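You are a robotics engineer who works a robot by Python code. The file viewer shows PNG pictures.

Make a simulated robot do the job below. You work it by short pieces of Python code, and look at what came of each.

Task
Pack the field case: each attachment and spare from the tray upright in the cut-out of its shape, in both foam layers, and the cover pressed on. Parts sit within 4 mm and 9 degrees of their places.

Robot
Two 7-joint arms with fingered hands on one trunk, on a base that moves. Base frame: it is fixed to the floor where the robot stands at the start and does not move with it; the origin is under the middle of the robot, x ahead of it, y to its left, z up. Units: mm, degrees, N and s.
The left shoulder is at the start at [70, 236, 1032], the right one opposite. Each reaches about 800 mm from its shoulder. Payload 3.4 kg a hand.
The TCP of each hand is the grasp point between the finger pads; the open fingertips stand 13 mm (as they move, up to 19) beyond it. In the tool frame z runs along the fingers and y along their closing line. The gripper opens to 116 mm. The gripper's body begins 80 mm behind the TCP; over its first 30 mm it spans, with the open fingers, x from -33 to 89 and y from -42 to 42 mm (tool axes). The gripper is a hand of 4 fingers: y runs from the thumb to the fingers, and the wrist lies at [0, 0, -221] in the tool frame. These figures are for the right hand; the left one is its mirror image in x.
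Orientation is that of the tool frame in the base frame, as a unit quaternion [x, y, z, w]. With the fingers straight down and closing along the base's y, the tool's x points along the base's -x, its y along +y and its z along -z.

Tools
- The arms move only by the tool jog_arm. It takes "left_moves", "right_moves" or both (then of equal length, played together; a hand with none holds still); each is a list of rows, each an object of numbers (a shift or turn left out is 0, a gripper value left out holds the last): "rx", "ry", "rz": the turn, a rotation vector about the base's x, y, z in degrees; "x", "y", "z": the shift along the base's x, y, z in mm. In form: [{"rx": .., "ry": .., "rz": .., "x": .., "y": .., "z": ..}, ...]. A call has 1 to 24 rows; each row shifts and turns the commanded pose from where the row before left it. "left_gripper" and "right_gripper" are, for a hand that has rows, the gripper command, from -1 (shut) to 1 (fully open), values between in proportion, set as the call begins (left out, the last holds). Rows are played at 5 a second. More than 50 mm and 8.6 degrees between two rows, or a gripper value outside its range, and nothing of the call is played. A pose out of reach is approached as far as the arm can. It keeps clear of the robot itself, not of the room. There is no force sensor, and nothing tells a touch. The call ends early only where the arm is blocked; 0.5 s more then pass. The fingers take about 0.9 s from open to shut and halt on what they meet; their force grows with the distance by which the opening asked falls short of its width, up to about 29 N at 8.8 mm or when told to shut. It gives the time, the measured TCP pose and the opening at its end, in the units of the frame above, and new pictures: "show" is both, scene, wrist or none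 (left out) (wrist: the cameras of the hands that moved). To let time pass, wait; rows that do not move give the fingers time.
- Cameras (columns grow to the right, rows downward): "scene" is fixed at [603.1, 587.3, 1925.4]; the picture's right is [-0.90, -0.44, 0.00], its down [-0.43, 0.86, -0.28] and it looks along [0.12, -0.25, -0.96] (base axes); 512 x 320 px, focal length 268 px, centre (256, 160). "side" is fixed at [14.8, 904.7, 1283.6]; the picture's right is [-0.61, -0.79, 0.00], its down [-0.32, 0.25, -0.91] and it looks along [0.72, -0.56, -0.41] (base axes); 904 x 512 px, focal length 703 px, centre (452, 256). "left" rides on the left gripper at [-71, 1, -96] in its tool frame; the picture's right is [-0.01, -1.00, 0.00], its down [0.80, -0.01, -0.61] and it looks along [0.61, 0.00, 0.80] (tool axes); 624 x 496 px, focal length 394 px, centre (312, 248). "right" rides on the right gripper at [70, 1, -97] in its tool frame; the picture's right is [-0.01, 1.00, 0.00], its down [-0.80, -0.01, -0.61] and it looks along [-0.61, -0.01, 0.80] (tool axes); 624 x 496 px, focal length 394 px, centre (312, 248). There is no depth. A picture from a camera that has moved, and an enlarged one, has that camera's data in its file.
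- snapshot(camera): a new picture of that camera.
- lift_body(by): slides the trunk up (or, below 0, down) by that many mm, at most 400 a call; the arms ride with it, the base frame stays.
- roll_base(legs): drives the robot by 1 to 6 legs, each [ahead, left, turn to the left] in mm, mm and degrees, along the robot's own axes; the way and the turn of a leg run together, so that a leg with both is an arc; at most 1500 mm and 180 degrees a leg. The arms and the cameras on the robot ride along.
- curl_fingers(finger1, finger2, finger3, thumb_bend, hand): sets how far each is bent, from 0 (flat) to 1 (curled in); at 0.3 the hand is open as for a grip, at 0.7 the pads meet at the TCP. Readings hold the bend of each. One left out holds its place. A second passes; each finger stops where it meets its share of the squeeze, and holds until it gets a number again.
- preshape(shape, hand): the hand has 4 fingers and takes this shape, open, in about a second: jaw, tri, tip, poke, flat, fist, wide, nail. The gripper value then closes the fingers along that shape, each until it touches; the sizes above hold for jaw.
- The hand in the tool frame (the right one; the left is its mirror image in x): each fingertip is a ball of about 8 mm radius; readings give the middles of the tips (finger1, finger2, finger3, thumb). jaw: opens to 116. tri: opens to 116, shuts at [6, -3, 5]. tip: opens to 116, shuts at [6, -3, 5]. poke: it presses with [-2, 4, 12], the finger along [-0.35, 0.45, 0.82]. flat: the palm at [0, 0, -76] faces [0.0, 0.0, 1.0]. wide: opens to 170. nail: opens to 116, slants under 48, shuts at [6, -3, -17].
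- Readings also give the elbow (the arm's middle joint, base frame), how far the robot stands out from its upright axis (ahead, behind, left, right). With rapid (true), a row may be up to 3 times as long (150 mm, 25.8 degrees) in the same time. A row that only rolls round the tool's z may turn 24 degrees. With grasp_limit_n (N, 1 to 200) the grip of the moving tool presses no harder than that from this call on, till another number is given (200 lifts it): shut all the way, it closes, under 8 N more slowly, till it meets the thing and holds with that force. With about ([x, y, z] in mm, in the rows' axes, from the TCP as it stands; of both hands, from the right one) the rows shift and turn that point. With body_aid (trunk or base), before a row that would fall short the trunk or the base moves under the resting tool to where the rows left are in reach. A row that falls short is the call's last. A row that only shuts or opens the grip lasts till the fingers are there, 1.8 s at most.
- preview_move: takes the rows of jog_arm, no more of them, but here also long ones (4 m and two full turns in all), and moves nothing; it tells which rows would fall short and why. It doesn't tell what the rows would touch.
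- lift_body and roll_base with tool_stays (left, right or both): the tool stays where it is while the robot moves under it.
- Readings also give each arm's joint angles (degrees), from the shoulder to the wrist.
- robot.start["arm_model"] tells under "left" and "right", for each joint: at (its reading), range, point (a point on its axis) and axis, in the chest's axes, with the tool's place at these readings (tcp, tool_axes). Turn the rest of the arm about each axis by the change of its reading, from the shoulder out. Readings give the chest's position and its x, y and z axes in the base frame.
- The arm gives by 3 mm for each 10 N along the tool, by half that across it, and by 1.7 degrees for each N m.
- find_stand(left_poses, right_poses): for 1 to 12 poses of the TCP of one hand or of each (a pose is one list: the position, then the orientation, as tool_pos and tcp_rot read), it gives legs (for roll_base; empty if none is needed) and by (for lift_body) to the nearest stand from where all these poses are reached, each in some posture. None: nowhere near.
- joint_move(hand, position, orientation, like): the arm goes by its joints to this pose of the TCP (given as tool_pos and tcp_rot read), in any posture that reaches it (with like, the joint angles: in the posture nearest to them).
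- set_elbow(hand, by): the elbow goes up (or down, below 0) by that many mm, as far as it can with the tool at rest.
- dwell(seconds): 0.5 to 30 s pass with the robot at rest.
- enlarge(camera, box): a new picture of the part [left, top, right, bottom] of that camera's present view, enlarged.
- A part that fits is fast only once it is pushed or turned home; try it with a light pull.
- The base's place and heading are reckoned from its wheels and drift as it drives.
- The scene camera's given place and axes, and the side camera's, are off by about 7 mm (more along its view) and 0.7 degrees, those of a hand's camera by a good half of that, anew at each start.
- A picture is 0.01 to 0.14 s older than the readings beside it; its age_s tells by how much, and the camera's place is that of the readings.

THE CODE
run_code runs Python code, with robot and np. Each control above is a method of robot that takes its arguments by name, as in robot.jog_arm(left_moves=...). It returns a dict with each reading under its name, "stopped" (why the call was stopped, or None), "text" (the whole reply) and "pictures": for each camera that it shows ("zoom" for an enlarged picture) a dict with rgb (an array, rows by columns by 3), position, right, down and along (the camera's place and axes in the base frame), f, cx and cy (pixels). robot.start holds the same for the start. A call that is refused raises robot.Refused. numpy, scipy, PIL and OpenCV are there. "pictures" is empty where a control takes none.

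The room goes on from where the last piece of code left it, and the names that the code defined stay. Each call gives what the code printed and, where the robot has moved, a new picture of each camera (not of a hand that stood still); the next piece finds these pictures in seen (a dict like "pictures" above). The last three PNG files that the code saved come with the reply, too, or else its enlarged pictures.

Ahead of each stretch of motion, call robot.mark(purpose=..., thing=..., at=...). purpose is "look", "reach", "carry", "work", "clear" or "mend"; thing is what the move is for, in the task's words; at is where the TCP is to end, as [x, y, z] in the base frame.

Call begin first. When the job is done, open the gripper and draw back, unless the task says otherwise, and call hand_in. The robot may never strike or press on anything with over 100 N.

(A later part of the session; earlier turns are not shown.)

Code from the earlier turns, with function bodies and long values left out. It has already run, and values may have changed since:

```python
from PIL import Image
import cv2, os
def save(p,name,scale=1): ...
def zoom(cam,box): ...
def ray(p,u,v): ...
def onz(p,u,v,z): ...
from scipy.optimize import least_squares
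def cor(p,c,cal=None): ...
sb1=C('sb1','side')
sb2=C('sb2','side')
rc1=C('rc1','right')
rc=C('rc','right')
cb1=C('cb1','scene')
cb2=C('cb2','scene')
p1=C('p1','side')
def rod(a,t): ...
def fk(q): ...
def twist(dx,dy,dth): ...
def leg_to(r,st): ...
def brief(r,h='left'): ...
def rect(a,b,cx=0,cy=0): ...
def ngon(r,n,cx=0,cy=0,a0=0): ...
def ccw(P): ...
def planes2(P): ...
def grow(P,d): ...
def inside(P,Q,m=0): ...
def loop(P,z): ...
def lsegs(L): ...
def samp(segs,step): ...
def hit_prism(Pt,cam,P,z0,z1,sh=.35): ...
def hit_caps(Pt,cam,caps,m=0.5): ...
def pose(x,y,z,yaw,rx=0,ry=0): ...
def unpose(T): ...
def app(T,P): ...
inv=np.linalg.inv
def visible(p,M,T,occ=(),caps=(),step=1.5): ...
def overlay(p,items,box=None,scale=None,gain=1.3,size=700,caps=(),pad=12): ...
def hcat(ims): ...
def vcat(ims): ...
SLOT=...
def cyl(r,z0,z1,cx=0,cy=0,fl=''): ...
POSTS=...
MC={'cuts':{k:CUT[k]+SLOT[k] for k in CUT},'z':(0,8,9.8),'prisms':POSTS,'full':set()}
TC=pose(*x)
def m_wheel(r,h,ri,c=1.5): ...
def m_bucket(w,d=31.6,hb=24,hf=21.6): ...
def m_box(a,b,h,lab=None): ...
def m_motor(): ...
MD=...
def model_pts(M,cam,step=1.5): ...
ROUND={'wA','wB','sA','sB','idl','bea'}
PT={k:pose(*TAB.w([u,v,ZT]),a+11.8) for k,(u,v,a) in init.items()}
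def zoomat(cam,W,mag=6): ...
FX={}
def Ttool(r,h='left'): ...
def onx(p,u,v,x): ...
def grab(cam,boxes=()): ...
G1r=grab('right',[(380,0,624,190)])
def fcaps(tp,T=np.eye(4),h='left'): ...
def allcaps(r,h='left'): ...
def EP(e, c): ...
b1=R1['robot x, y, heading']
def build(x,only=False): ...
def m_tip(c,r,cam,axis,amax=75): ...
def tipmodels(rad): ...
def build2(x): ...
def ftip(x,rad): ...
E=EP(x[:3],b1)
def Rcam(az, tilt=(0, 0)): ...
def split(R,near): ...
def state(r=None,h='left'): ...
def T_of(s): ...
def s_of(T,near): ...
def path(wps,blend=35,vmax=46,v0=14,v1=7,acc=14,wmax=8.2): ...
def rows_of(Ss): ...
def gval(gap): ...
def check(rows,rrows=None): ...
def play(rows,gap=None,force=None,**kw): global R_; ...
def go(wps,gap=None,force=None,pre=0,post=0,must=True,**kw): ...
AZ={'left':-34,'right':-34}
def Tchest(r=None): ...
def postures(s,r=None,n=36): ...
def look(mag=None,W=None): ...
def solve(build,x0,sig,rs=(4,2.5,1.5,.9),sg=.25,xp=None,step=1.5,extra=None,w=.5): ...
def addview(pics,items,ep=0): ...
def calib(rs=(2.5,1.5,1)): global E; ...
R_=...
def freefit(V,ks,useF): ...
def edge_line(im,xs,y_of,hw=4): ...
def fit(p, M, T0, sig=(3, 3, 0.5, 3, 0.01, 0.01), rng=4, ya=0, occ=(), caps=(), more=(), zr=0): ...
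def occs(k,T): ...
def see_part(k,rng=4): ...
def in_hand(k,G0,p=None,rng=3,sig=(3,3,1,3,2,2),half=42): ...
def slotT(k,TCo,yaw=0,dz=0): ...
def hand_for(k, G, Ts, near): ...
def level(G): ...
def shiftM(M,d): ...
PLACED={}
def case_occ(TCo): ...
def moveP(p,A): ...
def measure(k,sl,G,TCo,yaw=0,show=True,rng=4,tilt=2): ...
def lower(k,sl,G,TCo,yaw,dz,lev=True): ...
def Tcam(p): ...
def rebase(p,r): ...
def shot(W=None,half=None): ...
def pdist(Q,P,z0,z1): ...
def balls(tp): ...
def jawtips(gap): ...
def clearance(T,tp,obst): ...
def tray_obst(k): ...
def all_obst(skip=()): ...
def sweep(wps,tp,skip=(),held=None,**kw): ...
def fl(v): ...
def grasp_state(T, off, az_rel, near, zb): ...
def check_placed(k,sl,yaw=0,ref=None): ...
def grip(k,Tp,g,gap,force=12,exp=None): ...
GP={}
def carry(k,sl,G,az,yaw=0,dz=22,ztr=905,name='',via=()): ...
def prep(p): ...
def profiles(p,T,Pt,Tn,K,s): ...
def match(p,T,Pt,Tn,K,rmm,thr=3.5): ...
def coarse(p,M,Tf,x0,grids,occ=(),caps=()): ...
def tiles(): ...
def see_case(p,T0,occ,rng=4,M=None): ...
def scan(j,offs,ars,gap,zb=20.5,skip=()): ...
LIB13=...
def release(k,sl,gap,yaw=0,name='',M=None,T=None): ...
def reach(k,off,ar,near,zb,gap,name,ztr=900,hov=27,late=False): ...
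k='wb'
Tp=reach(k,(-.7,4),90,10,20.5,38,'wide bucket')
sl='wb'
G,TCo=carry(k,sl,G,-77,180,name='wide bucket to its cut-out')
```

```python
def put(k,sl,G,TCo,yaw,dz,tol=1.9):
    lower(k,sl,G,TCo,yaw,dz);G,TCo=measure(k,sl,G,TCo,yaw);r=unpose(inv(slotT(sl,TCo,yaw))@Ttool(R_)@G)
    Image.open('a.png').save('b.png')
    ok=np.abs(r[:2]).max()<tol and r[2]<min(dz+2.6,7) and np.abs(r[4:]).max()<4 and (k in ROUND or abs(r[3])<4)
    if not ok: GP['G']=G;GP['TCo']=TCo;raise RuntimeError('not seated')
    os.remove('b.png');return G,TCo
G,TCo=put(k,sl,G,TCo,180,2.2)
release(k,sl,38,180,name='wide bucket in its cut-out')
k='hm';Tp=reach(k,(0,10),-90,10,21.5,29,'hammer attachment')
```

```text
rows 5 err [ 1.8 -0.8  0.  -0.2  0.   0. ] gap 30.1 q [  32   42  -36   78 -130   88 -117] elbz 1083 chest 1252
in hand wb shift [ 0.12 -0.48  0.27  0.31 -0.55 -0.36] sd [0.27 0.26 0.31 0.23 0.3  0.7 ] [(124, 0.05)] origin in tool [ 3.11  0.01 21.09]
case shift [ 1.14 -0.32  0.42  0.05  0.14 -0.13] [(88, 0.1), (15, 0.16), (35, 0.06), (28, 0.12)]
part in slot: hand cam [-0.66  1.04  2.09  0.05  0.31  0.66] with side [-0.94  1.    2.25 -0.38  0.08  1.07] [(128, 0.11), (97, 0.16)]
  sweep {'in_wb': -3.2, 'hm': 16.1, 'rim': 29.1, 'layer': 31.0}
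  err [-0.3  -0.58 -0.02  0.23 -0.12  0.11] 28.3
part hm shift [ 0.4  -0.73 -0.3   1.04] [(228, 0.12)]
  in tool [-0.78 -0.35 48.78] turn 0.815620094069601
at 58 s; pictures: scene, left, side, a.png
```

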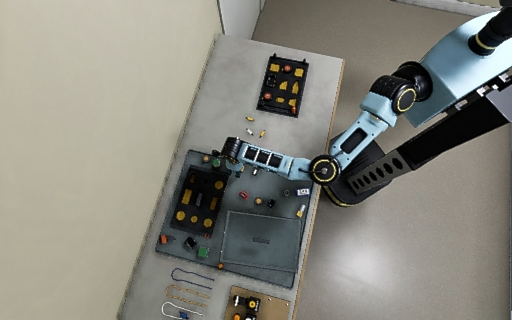

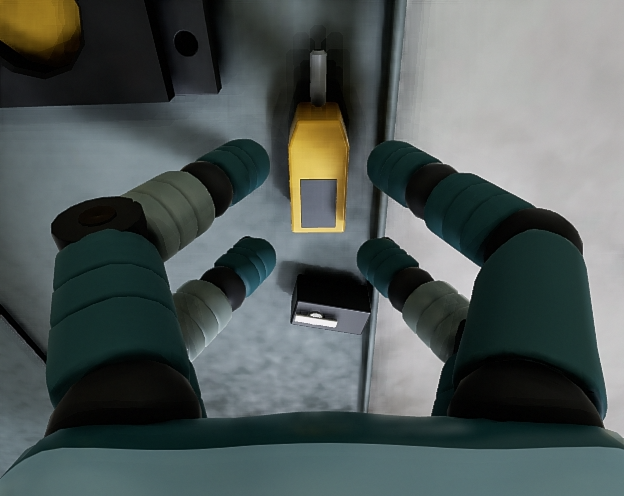

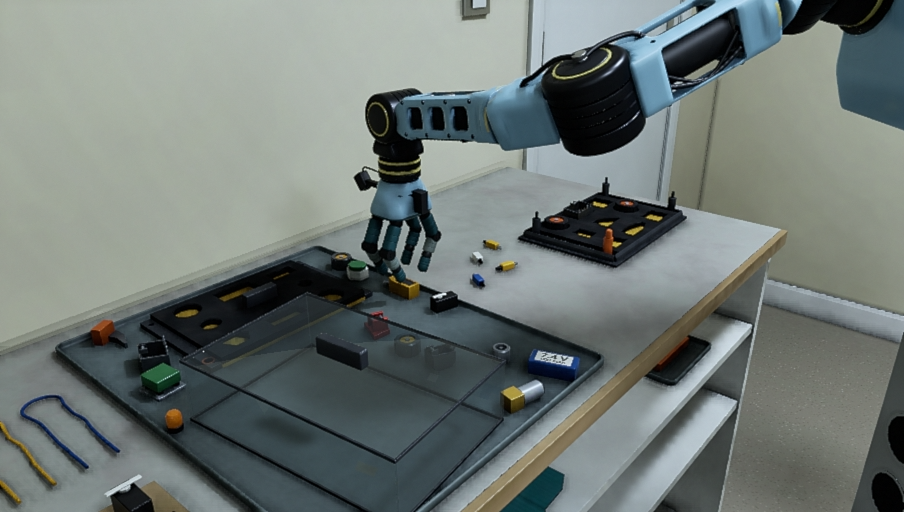

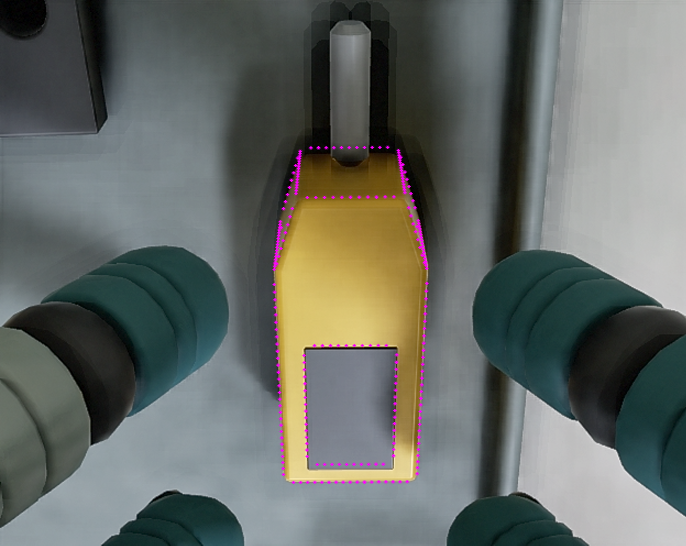

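```python
im=check_placed('wb','wb',180)
p=shot(Tp[:3,3]+[0,0,12],42);Ti=inv(Tp)
for z in(4,6,8,10):print(z,app(Ti,onz(p,350/1.1,22/1.1,Tp[2,3]+z)),app(inv(PT['hm']),onz(p1,325/1.6,163/1.6,PT['hm'][2,3]+z)))
print([app(Ti,onz(p,u/1.1,v/1.1,Tp[2,3]+22.3)) for u,v in((305,349),(396,349),(309,469),(393,469))])
save(im,'a.png',1.5)
```

```text
placed wb [-1.18  0.61 -0.46  0.11  0.23  1.1 ] [(121, 0.06), (134, 0.3)]
4 [ -0.77 -33.67   4.  ] [ -1.86 -37.38   4.  ]
6 [ -0.75 -34.04   6.  ] [  0.86 -34.28   6.  ]
8 [ -0.72 -34.41   8.  ] [  3.58 -31.19   8.  ]
10 [ -0.69 -34.78  10.  ] [  6.3  -28.09  10.  ]
[array([ 6.06,  7.39, 22.3 ]), array([-7.58,  7.49, 22.3 ]), array([ 5.93, 29.12, 22.3 ]), array([-7.78, 29.21, 22.3 ])]
at 58 s; pictures: a.png
```

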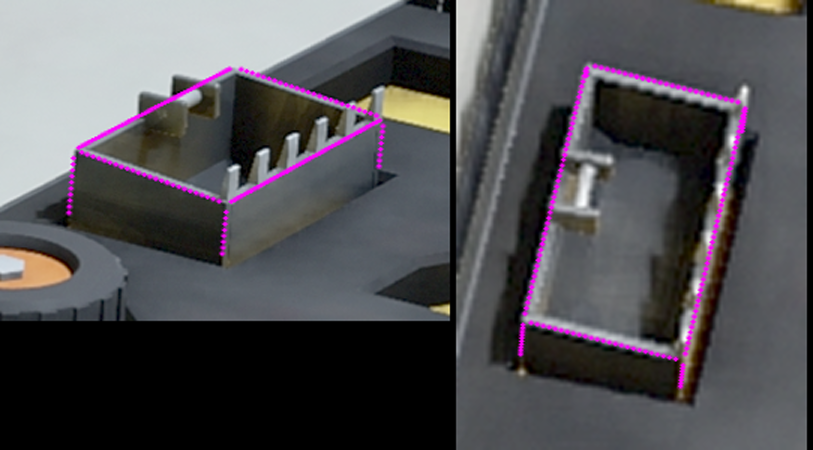

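```python
def ringy(r,y,zc): t=np.radians(np.arange(0,360,30));return np.c_[r*np.cos(t),np.full(12,y),zc+r*np.sin(t)]
MD['hm']={'prisms':[(ccw([(11,32.9),(11,-3.6),(7.5,-14.6),(-7.5,-14.6),(-11,-3.6),(-11,32.9)]),0,22,''),(rect(4,18,0,-23.6),4,8.5,'h')],'segs':lsegs(loop(rect(13.6,21.8,0,19.1),22.3))+lsegs(ringy(1.9,-32.9,6.3)),'hcyl':(2.7,6.3,-31.8,-14.6),'h':22}
Tp=Tp@pose(0,-.4,0,0)
G=grip(k,Tp,grasp_state(Tp,(0,10.5),-90,10,21.5),10,exp=(15,24))
sl='hm';G,TCo=carry(k,sl,G,-77,0,name='hammer attachment to its cut-out')
```

```text
rows 4 err [ 0.6  0.5  0.6 -0.3 -0.1  0.1] gap 28.2 q [ -36   57   37   68 -113   77  -86] elbz 1128 chest 1249
  grip gap 18.1 [[-18.2, 15.9, 2.9], [19.0, 17.0, 5.5], [19.4, -16.6, 3.4], [-18.1, -15.3, 3.7]]
in hand hm shift [ 0.33  0.77  1.01  0.04 -0.16 -0.15] sd [0.23 0.11 0.3  0.2  0.36 0.34] [(190, 0.11)] origin in tool [-10.75   0.32  20.55]
  sweep {'rim': 3.9, 'case': 11.7, 'layer': 17.3, 'srv': 37.3}
  rows 17 err [-1.1 -1.  -2.5  0.4 -0.3 -0. ] gap 17.6 q [-66 138  24 110 -87  38 -78] elbz 1311 chest 1250
in hand hm shift [ 0.28 -0.24  0.76 -0.56 -0.79 -0.44] sd [0.15 0.27 0.36 0.21 0.39 0.47] [(206, 0.16)] origin in tool [-10.99   0.56  19.79]
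case shift [ 0.42  0.51 -1.59  0.04  0.29  0.02] [(176, 0.3), (71, 0.21), (16, 0.04), (83, 0.08)]
part in slot: hand cam [-1.51 -1.45 21.92 -0.24 -1.47 -0.18] with side [-1.47 -2.06 22.7  -0.26 -1.49 -0.1 ] [(216, 0.15), (127, 0.17)]
at 64 s; pictures: scene, left, side, a.png
```

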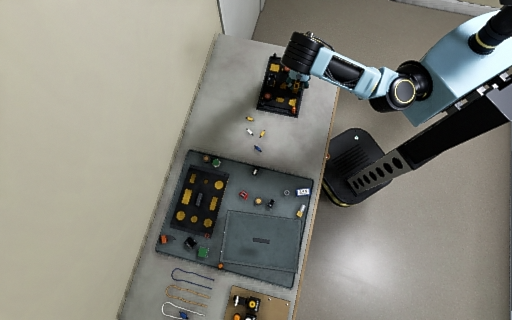

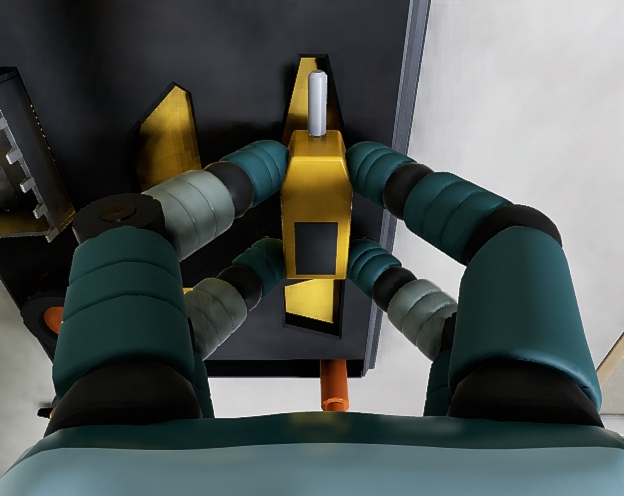

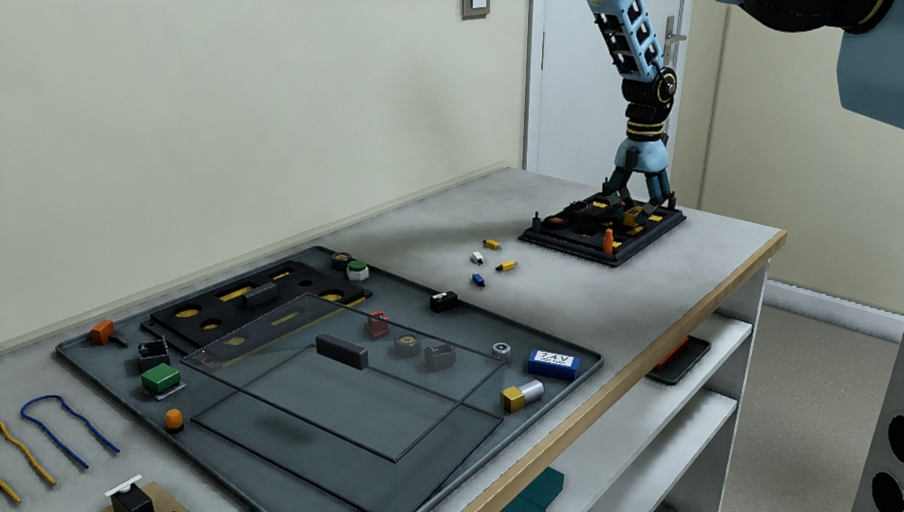

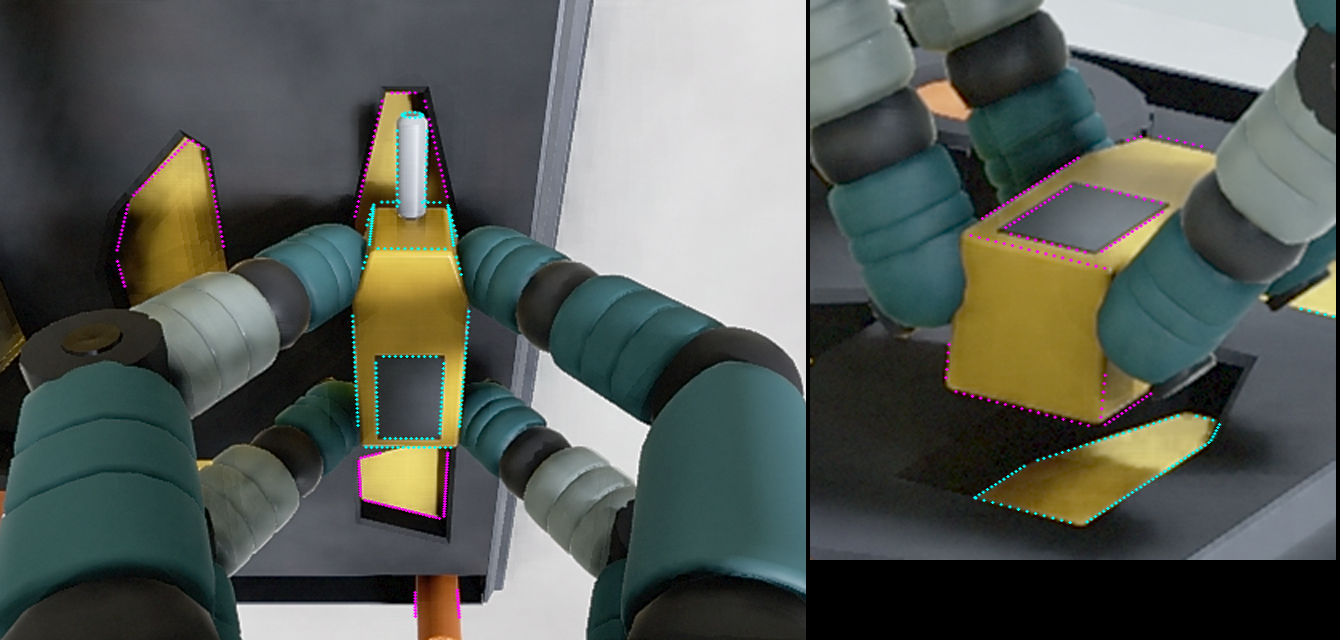

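```python
T=Ttool(R_)@G;ts_=tiles();cp_=allcaps(R_)
q=cor(prep(rebase(dict(zoom('left',[120,30,400,252])),R_)),'left')
save(hcat([overlay(t,[(MC,TCo,[(MD[k],T)]),(MD[k],T,())],caps=cp_,box=[0,0,624,496],scale=1.15,gain=1.7) for t in(q,ts_[2])]),'a.png')
h=hand_for(k,level(G),slotT(sl,TCo,0,3),state()[3]);g=grasp_state(inv(E)@PT['cp'],(-19,0),180,60,24)
pr=robot.preview_move(left_moves=rows_of(path([state(),h,[*h[:2],900,h[3]],[*g[:2],915,g[3]],g],vmax=60,wmax=10)));print(pr.keys(),pr['text'])
```

```text
dict_keys(['stopped', 'text', 'every row is in reach', 'left fingertips at the last pose, as now bent (base frame)', 'pictures']) every row is in reach
left fingertips at the last pose, as now bent (base frame): [[739.0, 511.0, 826.0], [730.0, 474.0, 825.0], [761.0, 467.0, 826.0], [768.0, 503.0, 826.0]]
at 64 s; pictures: scene, side, a.png
```

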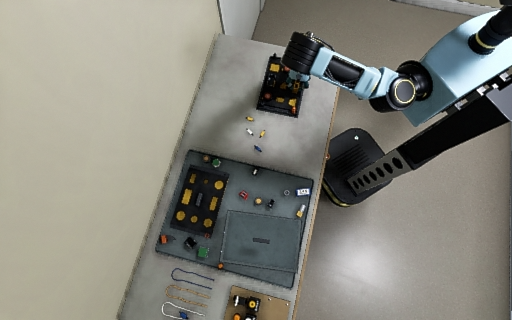

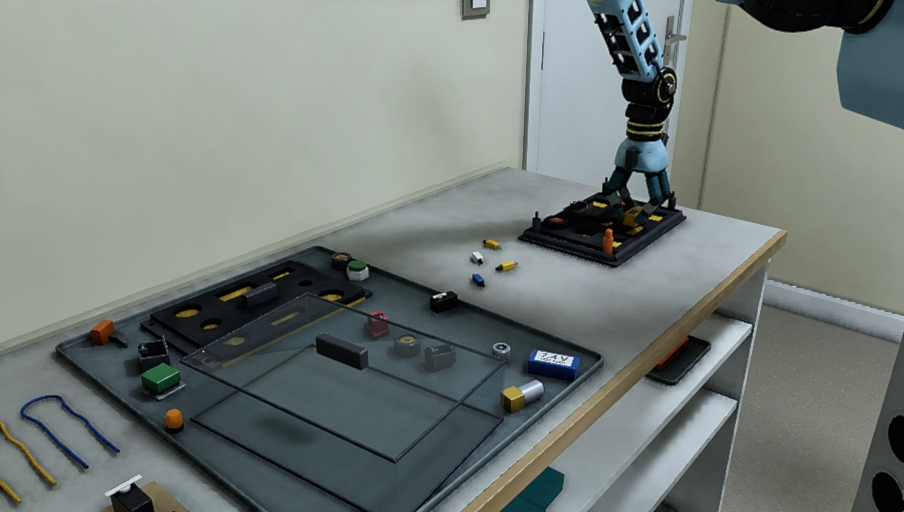

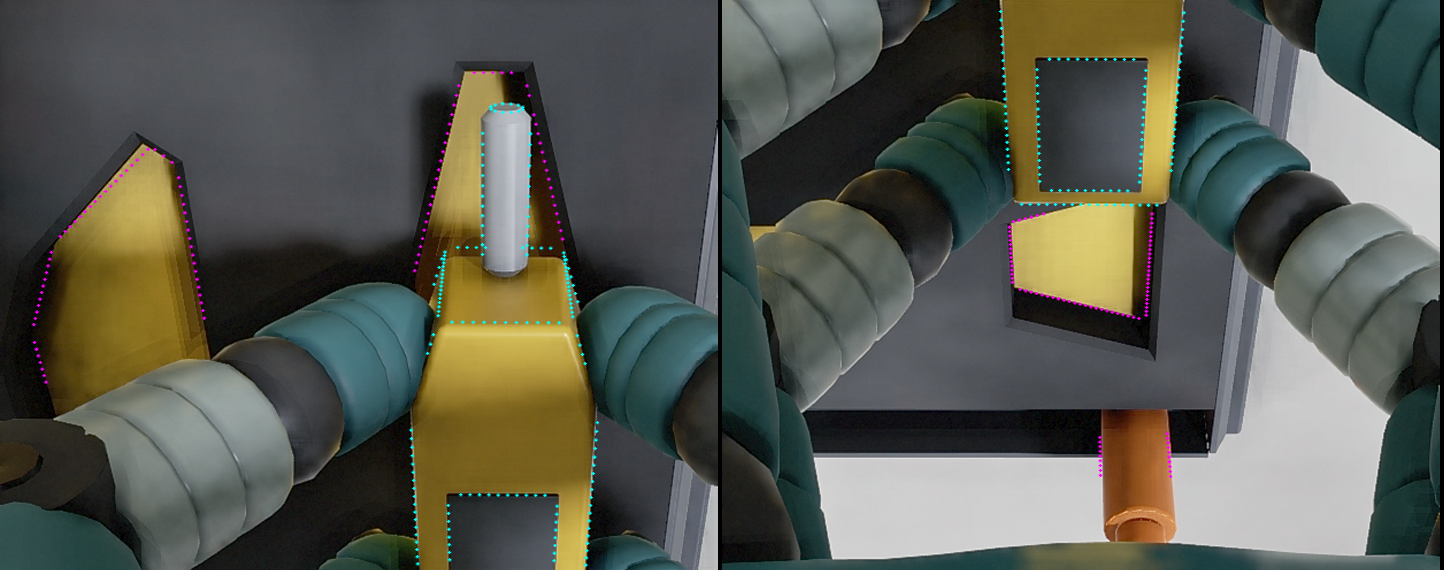

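```python
def cuts_of(x):
    c={'wA':ngon(x[0],12),'wB':ngon(x[0],12),'wb':rect(x[1],x[2]),'cmp':rect(x[3],x[3]),'nb':rect(x[1],x[4]),'mb':rect(x[1],x[5])}
    c['cp']=ccw([(x[6],x[7]),(x[6],-x[7]),(-x[8],-x[9]),(-x[8],x[9])]);c['hm']=ccw([(x[10],x[11]),(x[10],x[12]),(x[13],-x[14]),(-x[13],-x[14]),(-x[10],x[12]),(-x[10],x[11])])
    c['rip']=ccw(np.array(x[15:27]).reshape(6,2));return c
xc=np.r_[23.2,34.4,60.4,40.3,24.4,44.4,14.2,13,14.2,22.8,12.3,34.2,-4,4,34.2,np.array([(15.2,25),(15.2,5.5),(8,-9),(-12,-25),(-15,-22.5),(-15.2,25)]).ravel()]
gp=[(p_,TC) for p_ in(rc,rc1,cb1,cb2,sb1,sb2)]+[(cor(G1r[1],'right'),inv(EP([-5.3,-4.2,.57],b1))@TC)]
for it in range(3):
    Mx={'cuts':{j:P+SLOT[j] for j,P in cuts_of(xc).items()},'z':(0,8,9.8),'prisms':POSTS};data=[]
    for i,(p_,T_) in enumerate(gp):
        x,_,_=solve(lambda x:[(p_,Mx,T_@pose(*x),(),())],np.zeros(4),[2,2,1,.5],rs=(2,1) if it==0 else (1,));T_=T_@pose(*x);gp[i]=(p_,T_)
        Pt,Tn,K=visible(p_,Mx,T_,(),(),1.5);Pt,n,q,mpp=match(p_,T_,Pt[K==1],Tn[K==1],K[K==1],1.)
        for a,qq,m in zip(Pt,q,mpp):
            o,d=ray(p_,*qq);o=app(inv(T_),o);d=T_[:3,:3].T@d;w=o+d*(a[2]-o[2])/d[2];j=min(SLOT,key=lambda j:np.hypot(*(a[:2]-SLOT[j])))
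            N,c=planes2(cuts_of(xc)[j]);dd=N@(a[:2]-SLOT[j])-c;data.append((j,dd.argmax(),w[:2]-SLOT[j],.9*(a[2]>9),m/abs(d[2])))
    def f(x):
        pl={j:planes2(P) for j,P in cuts_of(x).items()};return np.r_[[(pl[j][0][e]@w-pl[j][1][e]-g)/max(.25,m*.6) for j,e,w,g,m in data],(x-xc)/.7]
    xc=least_squares(f,xc,loss='cauchy').x
print(xc)
CUT=cuts_of(xc);MC['cuts']={j:CUT[j]+SLOT[j] for j in CUT}
MD['hm']['prisms'][0]=(ccw([(10.9,32.7),(10.9,-3.3),(7.5,-13.7),(-7.5,-13.7),(-10.9,-3.3),(-10.9,32.7)]),0.2,21.8,'')
G,TCo=measure(k,sl,G,TCo,0,tilt=1.2)
```

```text
[ 22.75  35.43  61.13  41.45  24.97  45.44  14.63  13.04  14.58  23.3   12.65  34.67  -3.99   4.09  34.71  15.65  25.47  15.65   5.59   8.34  -8.96 -10.25 -25.43 -15.58
 -22.81 -15.83  25.92]
in hand hm shift [-0.01 -0.14  0.32  0.14  0.87  0.34] sd [0.14 0.23 0.3  0.2  0.36 0.46] [(215, 0.1)] origin in tool [-11.75   0.56  18.69]
case shift [ 0.22  0.26 -0.07  0.22 -0.13 -0.3 ] [(156, 0.25), (44, 0.3), (16, 0.07), (85, 0.21)]
part in slot: hand cam [-1.72 -2.49 23.05 -0.34 -0.37  0.32] with side [-1.59 -2.2  22.64 -0.5  -0.29 -0.17] [(215, 0.12), (121, 0.17)]
at 64 s; pictures: a.png
```

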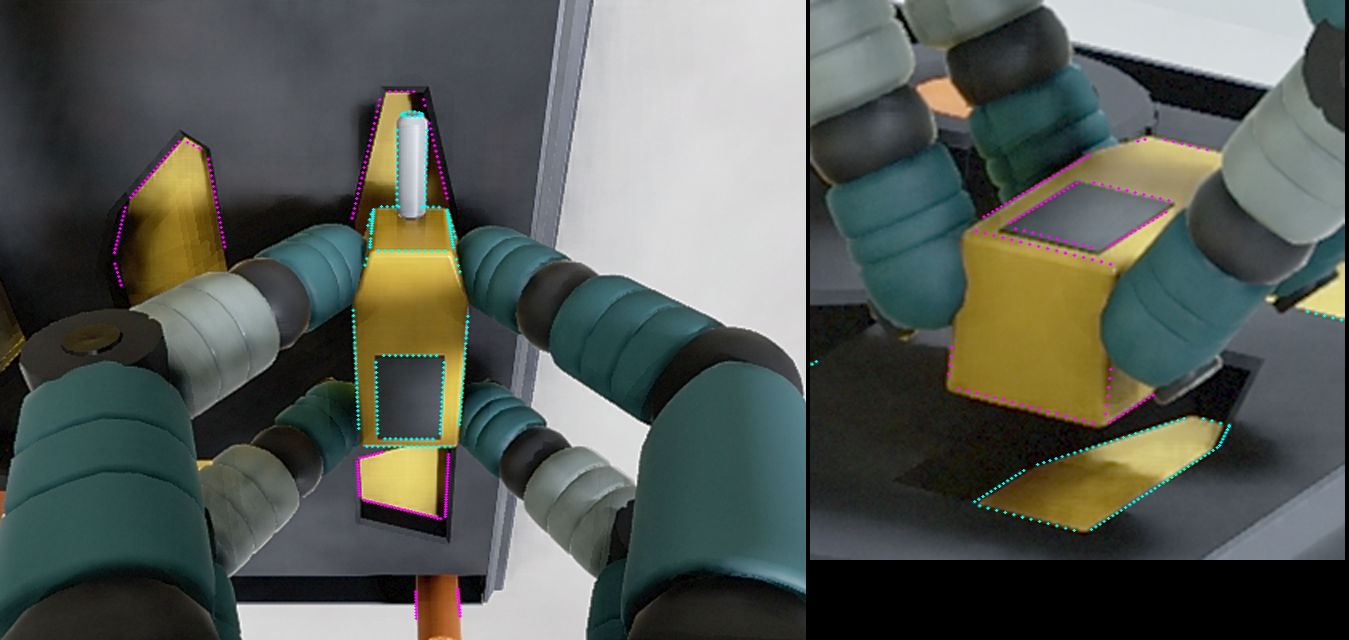

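```python
xc=np.r_[23.3,34.6,60.5,40.5,24.5,44.5,14.3,13,14.3,22.9,12.35,34.25,-4,4,34.25,np.array([(15.25,25.1),(15.25,5.5),(8,-9),(-11.5,-25.2),(-15.2,-22.4),(-15.3,25.2)]).ravel()]
CUT=cuts_of(xc);MC['cuts']={j:CUT[j]+SLOT[j] for j in CUT}
G,TCo=measure(k,sl,G,TCo,0,tilt=1.2,show=False)
G,TCo=put(k,sl,G,TCo,0,3.5)
for z in (826,905):
  for ph,q,el,m in postures([*app(TCo,[-58+19,80,0])[:2],z,193]):
    if 20<=ph<=130:print(z,ph,q.round(),round(m))
```

```text
in hand hm shift [-0.03 -0.23  0.35  0.1  -0.08  0.3 ] sd [0.14 0.22 0.29 0.21 0.35 0.46] [(217, 0.1)] origin in tool [-11.68   0.61  18.75]
case shift [-0.07 -0.46  0.03 -0.23  0.15 -0.2 ] [(168, 0.24), (68, 0.23), (16, 0.09), (83, 0.11)]
part in slot: hand cam [-1.37 -1.94 22.98 -0.16 -0.41  0.37] with side [-1.39 -1.78 22.64 -0.13 -0.7   0.34] [(215, 0.13), (131, 0.13)]
PREVIEW: left hand would fall short: row 5 (row 5: joint 1, 2 at its end (1 is at the shoulder); short by 4.0 mm and 0.0 degrees; another posture of the arm reaches the last pose; with body_aid the robot looks for a place from which the rows are in reach)
Traceback (most recent call last):
  File "code59", line 4, in <module>
    G,TCo=put(k,sl,G,TCo,0,3.5)
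          ~~~^^^^^^^^^^^^^^^^^^
  File "code54", line 2, in put
    lower(k,sl,G,TCo,yaw,dz);G,TCo=measure(k,sl,G,TCo,yaw);r=unpose(inv(slotT(sl,TCo,yaw))@Ttool(R_)@G)
    ~~~~~^^^^^^^^^^^^^^^^^^^
RuntimeError: not played
at 64 s; pictures: scene, side, 317_zoom.png, 318_zoom.png, 320_zoom.png
```

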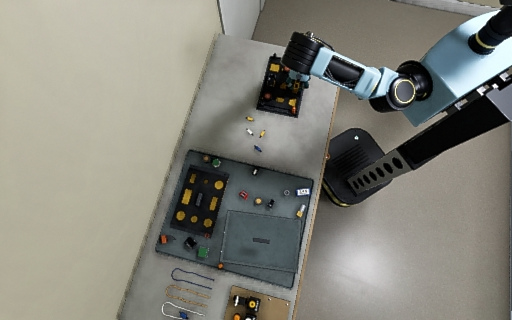

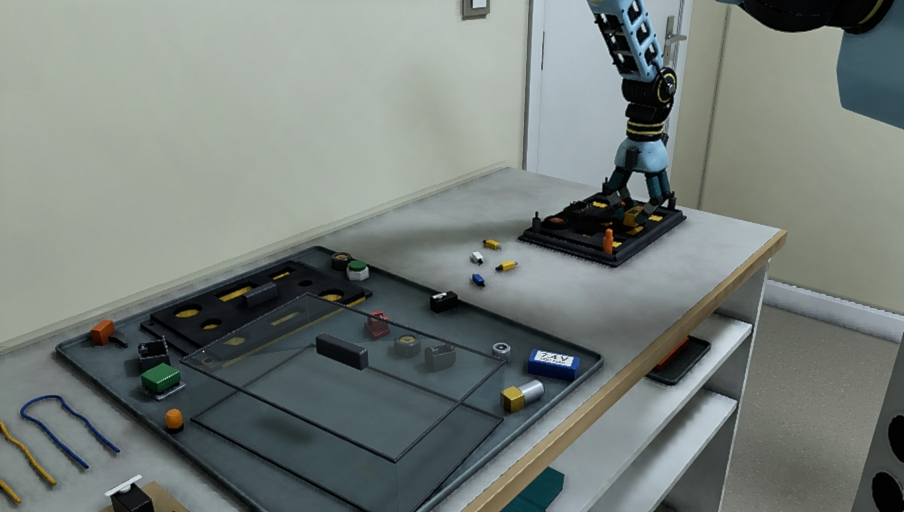

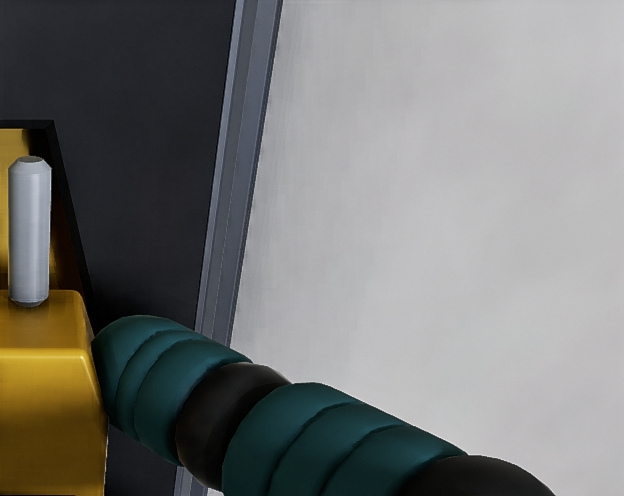

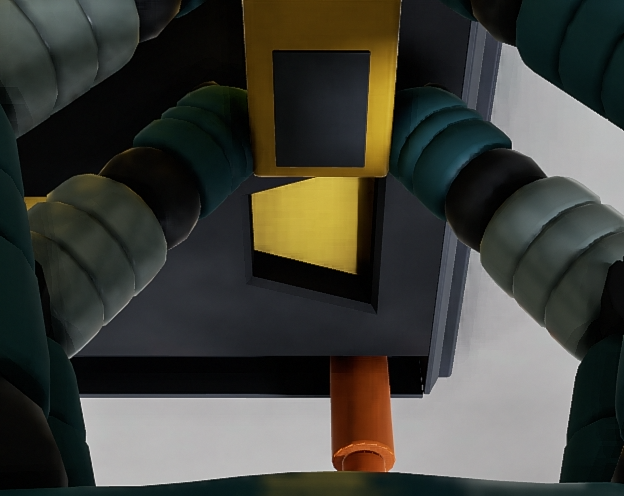

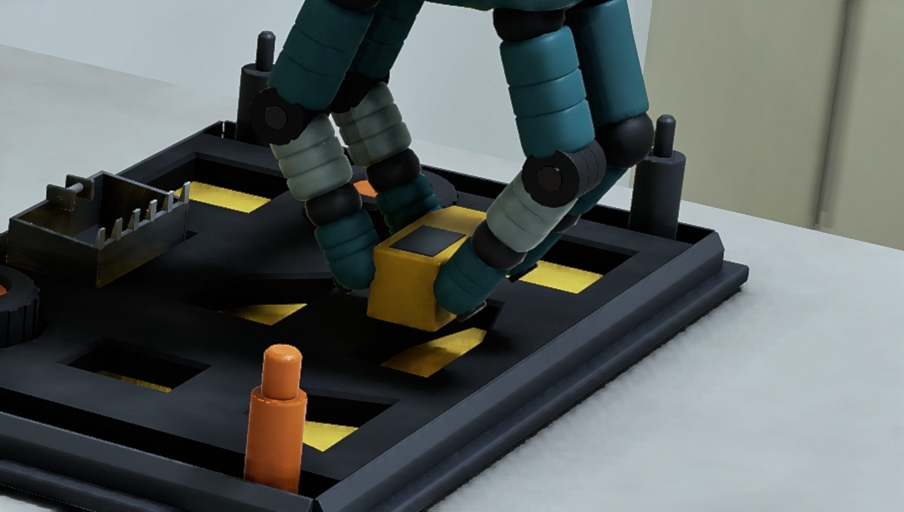

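```python
G=level(G);h=hand_for(k,G,slotT(sl,TCo,0,15),state()[3])
go([h],v0=4,acc=2,v1=3,vmax=5)
G,TCo=measure(k,sl,G,TCo,0,tilt=1.2);r=unpose(inv(slotT(sl,TCo))@Ttool(R_)@G)
if np.abs(r[:2]).max()<1.0:
    R_=robot.lift_body(by=-(r[2]-3.5));brief(R_);G,TCo=measure(k,sl,G,TCo,0,tilt=1.2)
for z in (826,905):
  for ph,q,el,m in postures([*app(TCo,[-58+19,80,0])[:2],z,193]):
    if 20<=ph<=130:print(z,ph,q.round(),round(m))
```

```text
rows 3 err [-0.3 -0.2  1.3 -0.1  0.  -0.2] gap 16.7 q [-67 142  22 108 -86  35 -77] elbz 1315 chest 1252
in hand hm shift [ 0.03 -0.07  0.17  0.02  0.63 -0.12] sd [0.14 0.22 0.29 0.21 0.35 0.46] [(209, 0.08)] origin in tool [-11.55   0.56  18.92]
case shift [-1.06 -0.2   0.2   0.05  0.14 -0.07] [(184, 0.25), (68, 0.34), (23, 0.05), (89, 0.04)]
part in slot: hand cam [ 0.81 -0.24 16.31 -0.17  0.43 -0.37] with side [ 0.7   0.44 15.34 -0.07  1.09 -0.22] [(205, 0.12), (85, 0.22)]
t 66.0 stop None tcp [745.3 -69.6 833.7] gap 16.7 q [-66. 143.  21. 109. -85.  34. -78.] elb [ 712.  102. 1306.] base [260.3, -68.8, -33.9] chest z 1239.0
in hand hm shift [ 0.15 -0.47  0.83  0.1  -0.26 -0.16] sd [0.15 0.21 0.28 0.23 0.35 0.5 ] [(213, 0.1)] origin in tool [-11.35   0.51  19.06]
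case shift [-1.02  0.74  0.25 -0.07  0.03  0.05] [(142, 0.19), (46, 0.23), (16, 0.05), (82, 0.05)]
part in slot: hand cam [ 0.64 -0.07  5.75  0.02  0.7  -0.26] with side [ 0.54  0.53  4.87  0.14  1.17 -0.06] [(207, 0.15), (74, 0.18)]
826 20.0 [  -5.   17.    8.  112. -162.  108.  136.] 2
826 30.0 [  -6.   25.    3.  112. -154.  105.  143.] 10
826 40.0 [  -6.   34.   -2.  112. -146.  101.  150.] 14
826 50.0 [  -5.   42.   -7.  112. -139.   97.  157.] 18
826 60.0 [  -3.   51.  -14.  112. -132.   91.  162.] 24
826 70.0 [   2.   59.  -23.  112. -126.   85.  167.] 30
826 80.0 [  12.   67.  -37.  112. -121.   78.  171.] 32
826 90.0 [  30.   73.  -59.  112. -115.   71.  175.] 32
826 100.0 [  60.   75.  -93.  112. -111.   64.  179.] 32
826 110.0 [  89.   72. -125.  112. -106.   57. -179.] 22
826 120.0 [ 106.   66. -146.  112. -101.   49. -176.] 1
905 40.0 [  -1.   37.    2.  120. -138.  114.  155.] 1
905 50.0 [  -1.   46.   -2.  120. -131.  108.  161.] 7
905 60.0 [   0.   55.   -8.  120. -124.  101.  166.] 14
905 70.0 [   4.   64.  -15.  120. -117.   94.  170.] 21
905 80.0 [  13.   73.  -28.  120. -112.   87.  174.] 24
905 90.0 [  38.   80.  -56.  120. -106.   79.  176.] 24
905 100.0 [  92.   80. -114.  120. -101.   71.  178.] 24
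at 66 s; pictures: scene, right, left, side, a.png
```

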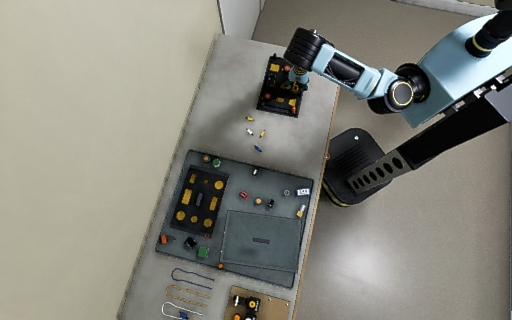

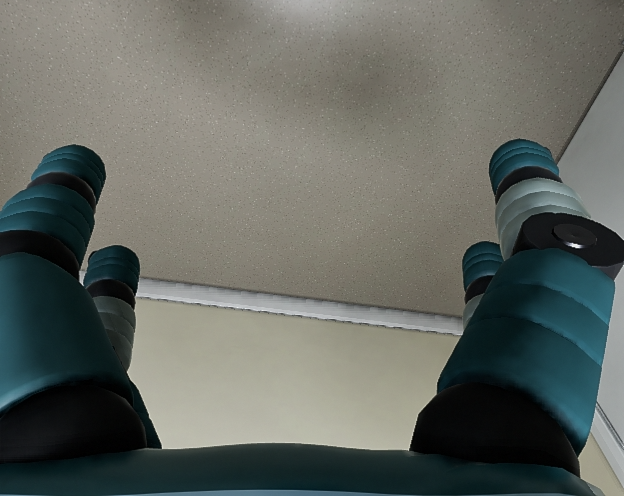

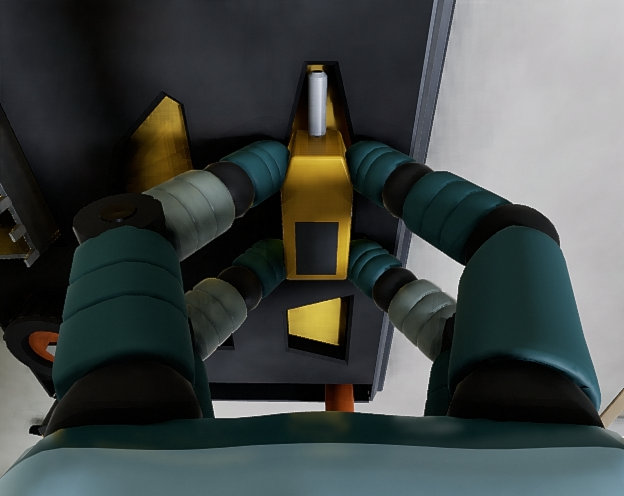

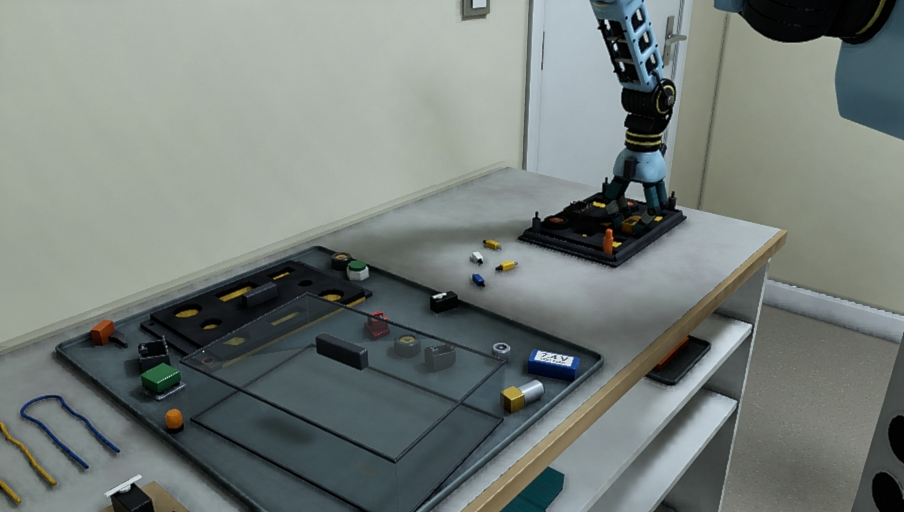

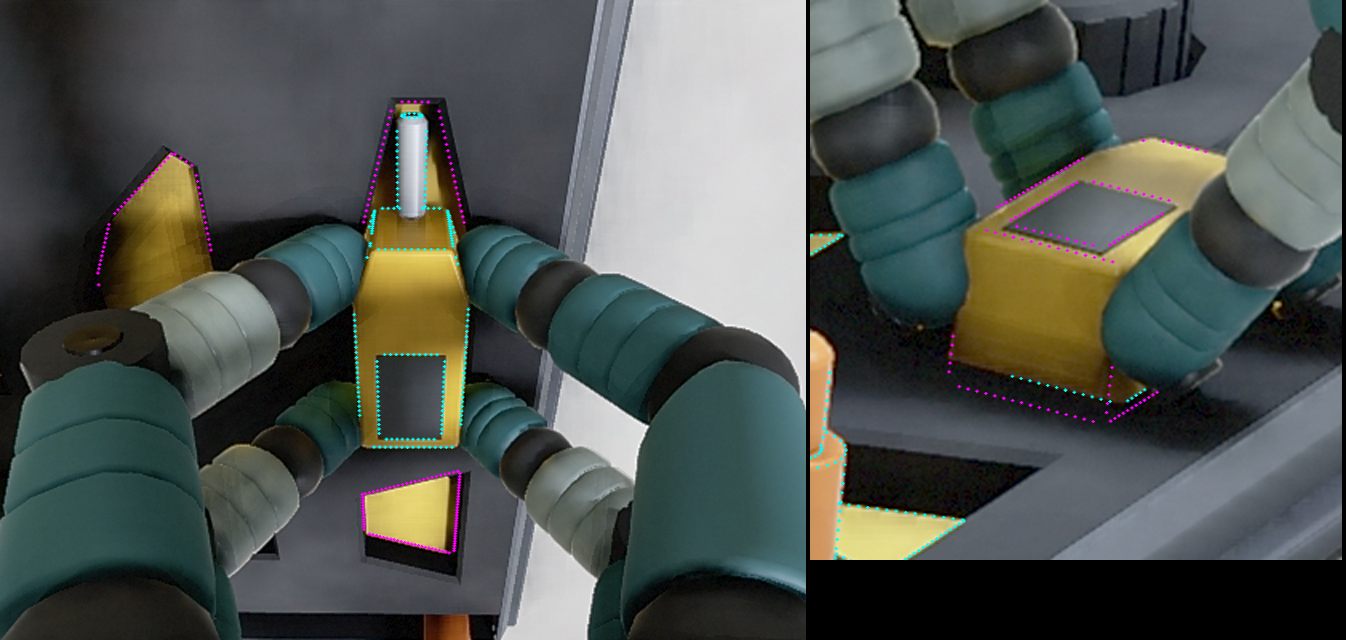

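```python
def best_post(s,lo=30,hi=70,r=None):
    ps=[p for p in postures(s,r,72) if lo<=p[0]<=hi];return max(ps,key=lambda p:min(p[3],172-abs(p[1][6])))
def jmove(s,q):
    global R_
    R_=robot.joint_move(hand='left',position=fl(s),orientation=[float(v) for v in Rcam(s[3],s[4:6]).as_quat()],like=[float(v) for v in q]);AZ['left']=s[3];state();brief(R_)
release(k,sl,27,0,name='hammer in its cut-out')
s0=state();go([[*s0[:2],930,s0[3]]],v0=16,acc=16,v1=14)
k='cp';g=grasp_state(inv(E)@PT[k],(19,0),176,60,24);s=g.copy();s[2]=945;bp=best_post(s);print(bp[0],bp[1].round(),bp[3])
q0=np.array(R_['left_joint angles']);Tc=Tchest();print(np.array([app(Tc,fk(q0+(bp[1]-q0)*t)[0]) for t in np.linspace(0,1,7)]).round())
print(clearance(E@T_of(g),jawtips(27),tray_obst(k)))
robot.mark(purpose='reach',thing='quick coupler',at=fl(g));jmove(s,bp[1])
go([g+[0,0,26,0,0,0]],v0=14,acc=12);Tp,p=see_part(k);print(app(inv(Ttool(R_)),Tp[:3,3]))
save(hcat([np.array(Image.open('a.png')),check_placed('hm','hm')]),'a.png')
```

```text
rows 5 err [ 0.3 -1.2 -0.2  0.1  0.1 -0.2] gap 27.4 q [-50 133  24 118 -79  49 -84] elbz 1348 chest 1239
60.0 [ -49.   46.   75.   81. -119.  101.  -35.] 14.402648397927862
[[ 742.  -70.  931.]
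 [ 816.  -59.  970.]
 [ 883.    0. 1006.]
 [ 924.  102. 1026.]
 [ 919.  229. 1022.]
 [ 857.  356.  993.]
 [ 742.  452.  945.]]
{'sB': 17.8, 'cover': 33.8, 'srv': 42.1}
t 71.5 stop None tcp [741.9 452.6 944.6] gap 27.5 q [ -51.   46.   75.   82. -118.  100.  -34.] elb [ 461.  338. 1125.] base [260.3, -68.8, -33.9] chest z 1239.5
  rows 6 err [-0.5  0.8 -0.5  0.3  0.  -0.3] gap 27.5 q [ -46   44   62   75 -120   87  -35] elbz 1108 chest 1240
part cp shift [0.1  1.97 0.49 0.53] [(234, 0.14)]
[-20.2    1.21  49.  ]
placed hm [ 1.    0.93  0.09 -0.22 -0.45 -0.86] [(143, 0.09), (143, 0.18)]
at 73 s; pictures: scene, left, side, a.png
```

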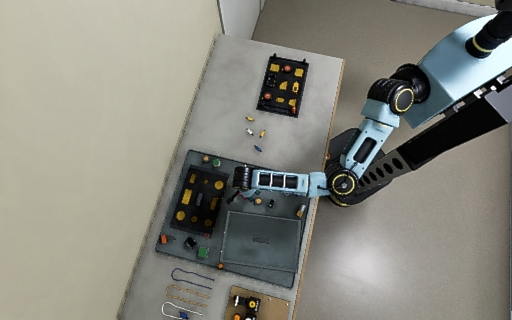

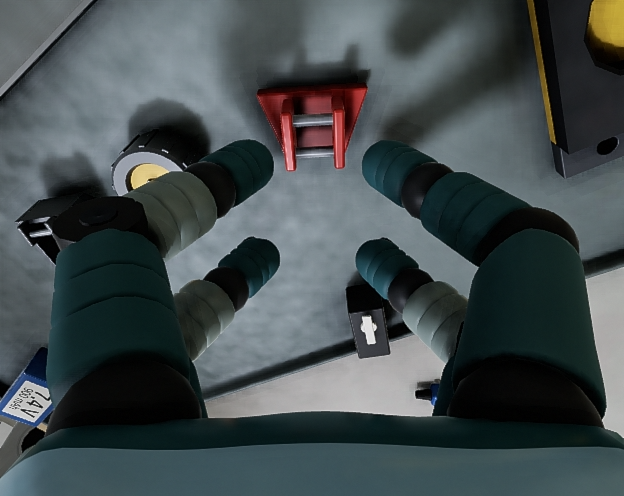

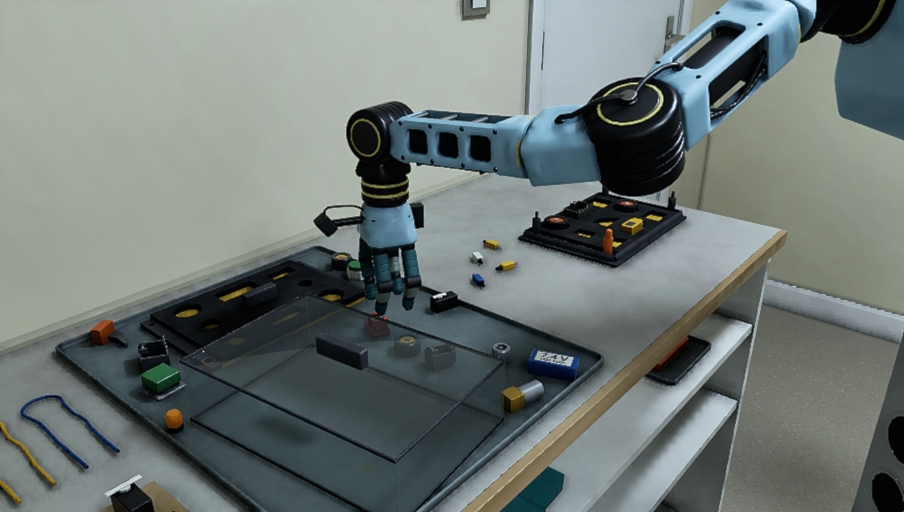

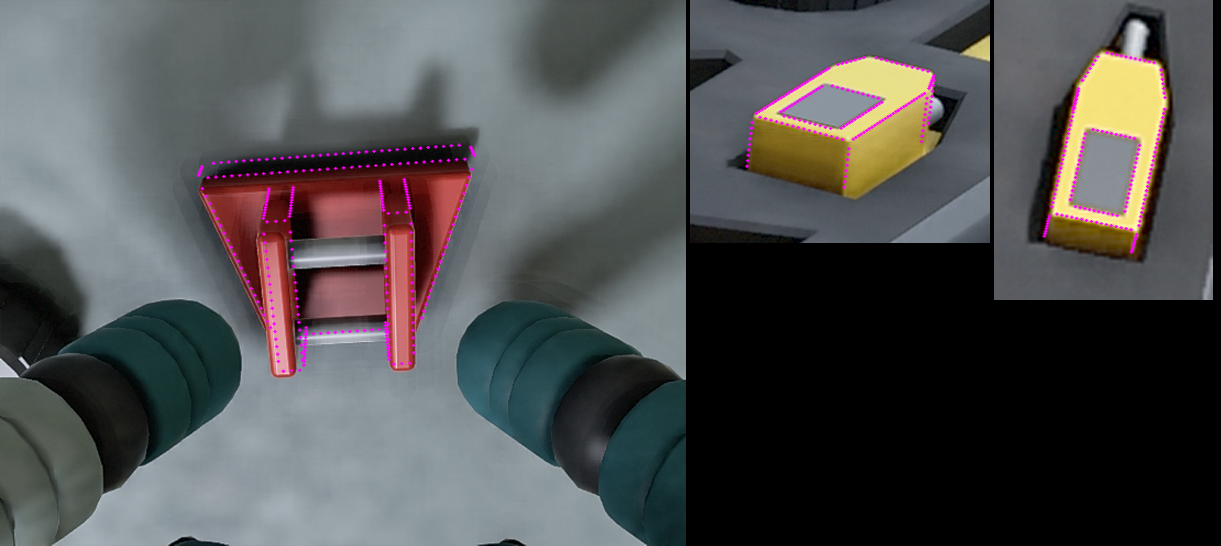

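```python
T0=inv(E)@PT[k];Ti=inv(T0)
for z,pts in((7.7,[(202,188),(471,170)]),(24.5,[(257,232),(272,376),(285,231),(296,375),(386,226),(390,370),(414,224),(415,369)]),(20,[(335,252),(340,330)])):
    print(z,[app(Ti,onz(p,u/1.1,v/1.1,T0[2,3]+z))[:2].round(1) for u,v in pts])
def m_cp(a=12.8,yl=21,ys=11.8,po=10.6,pi=6.9,x0=-11,x1=11,h=25,hb=8):
    return {'prisms':[(ccw([(a,ys),(a,-ys),(-a,-yl),(-a,yl)]),0,hb,'B'),(rect(x1-x0,po-pi,(x0+x1)/2,(po+pi)/2),hb,h,'B'),(rect(x1-x0,po-pi,(x0+x1)/2,-(po+pi)/2),hb,h,'B')],'h':25}
MD['cp']=m_cp()
T,x,sd,e=fit(p,MD[k],T0,(3,3,.4,3,.01,.01),2,2,(),p['caps']);print(x,e)
Tf=PT[k];x,_,e=solve(lambda x:[(q,MD[k],Tf@pose(*x),(),()) for q in FX[k]],np.zeros(4),[2,2,.3,2],rs=(1.5,1));print(x,e)
save(hcat([overlay(p,[(MD[k],T,())],size=600,gain=1.4)]+[overlay(q,[(MD[k],Tf@pose(*x),())],size=380,gain=1.4) for q in FX[k]]),'a.png')
```

```text
7.7 [array([-12.9, -20.7]), array([-13.1,  19.6])]
24.5 [array([-11.3, -11.5]), array([ 10.3, -11.5]), array([-11.2,  -7.6]), array([10.4, -7.9]), array([-11. ,   6.2]), array([10.4,  6.2]), array([-11.1,  10. ]), array([10.4,  9.9])]
20 [array([-6.3, -1.1]), array([ 5.5, -1. ])]
[-0.45  0.65 -0.46 -0.1   0.    0.  ] [(233, 0.12)]
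[-0.1  -0.52  0.09  0.31] [(200, 0.33), (119, 0.24)]
at 73 s; pictures: a.png
```

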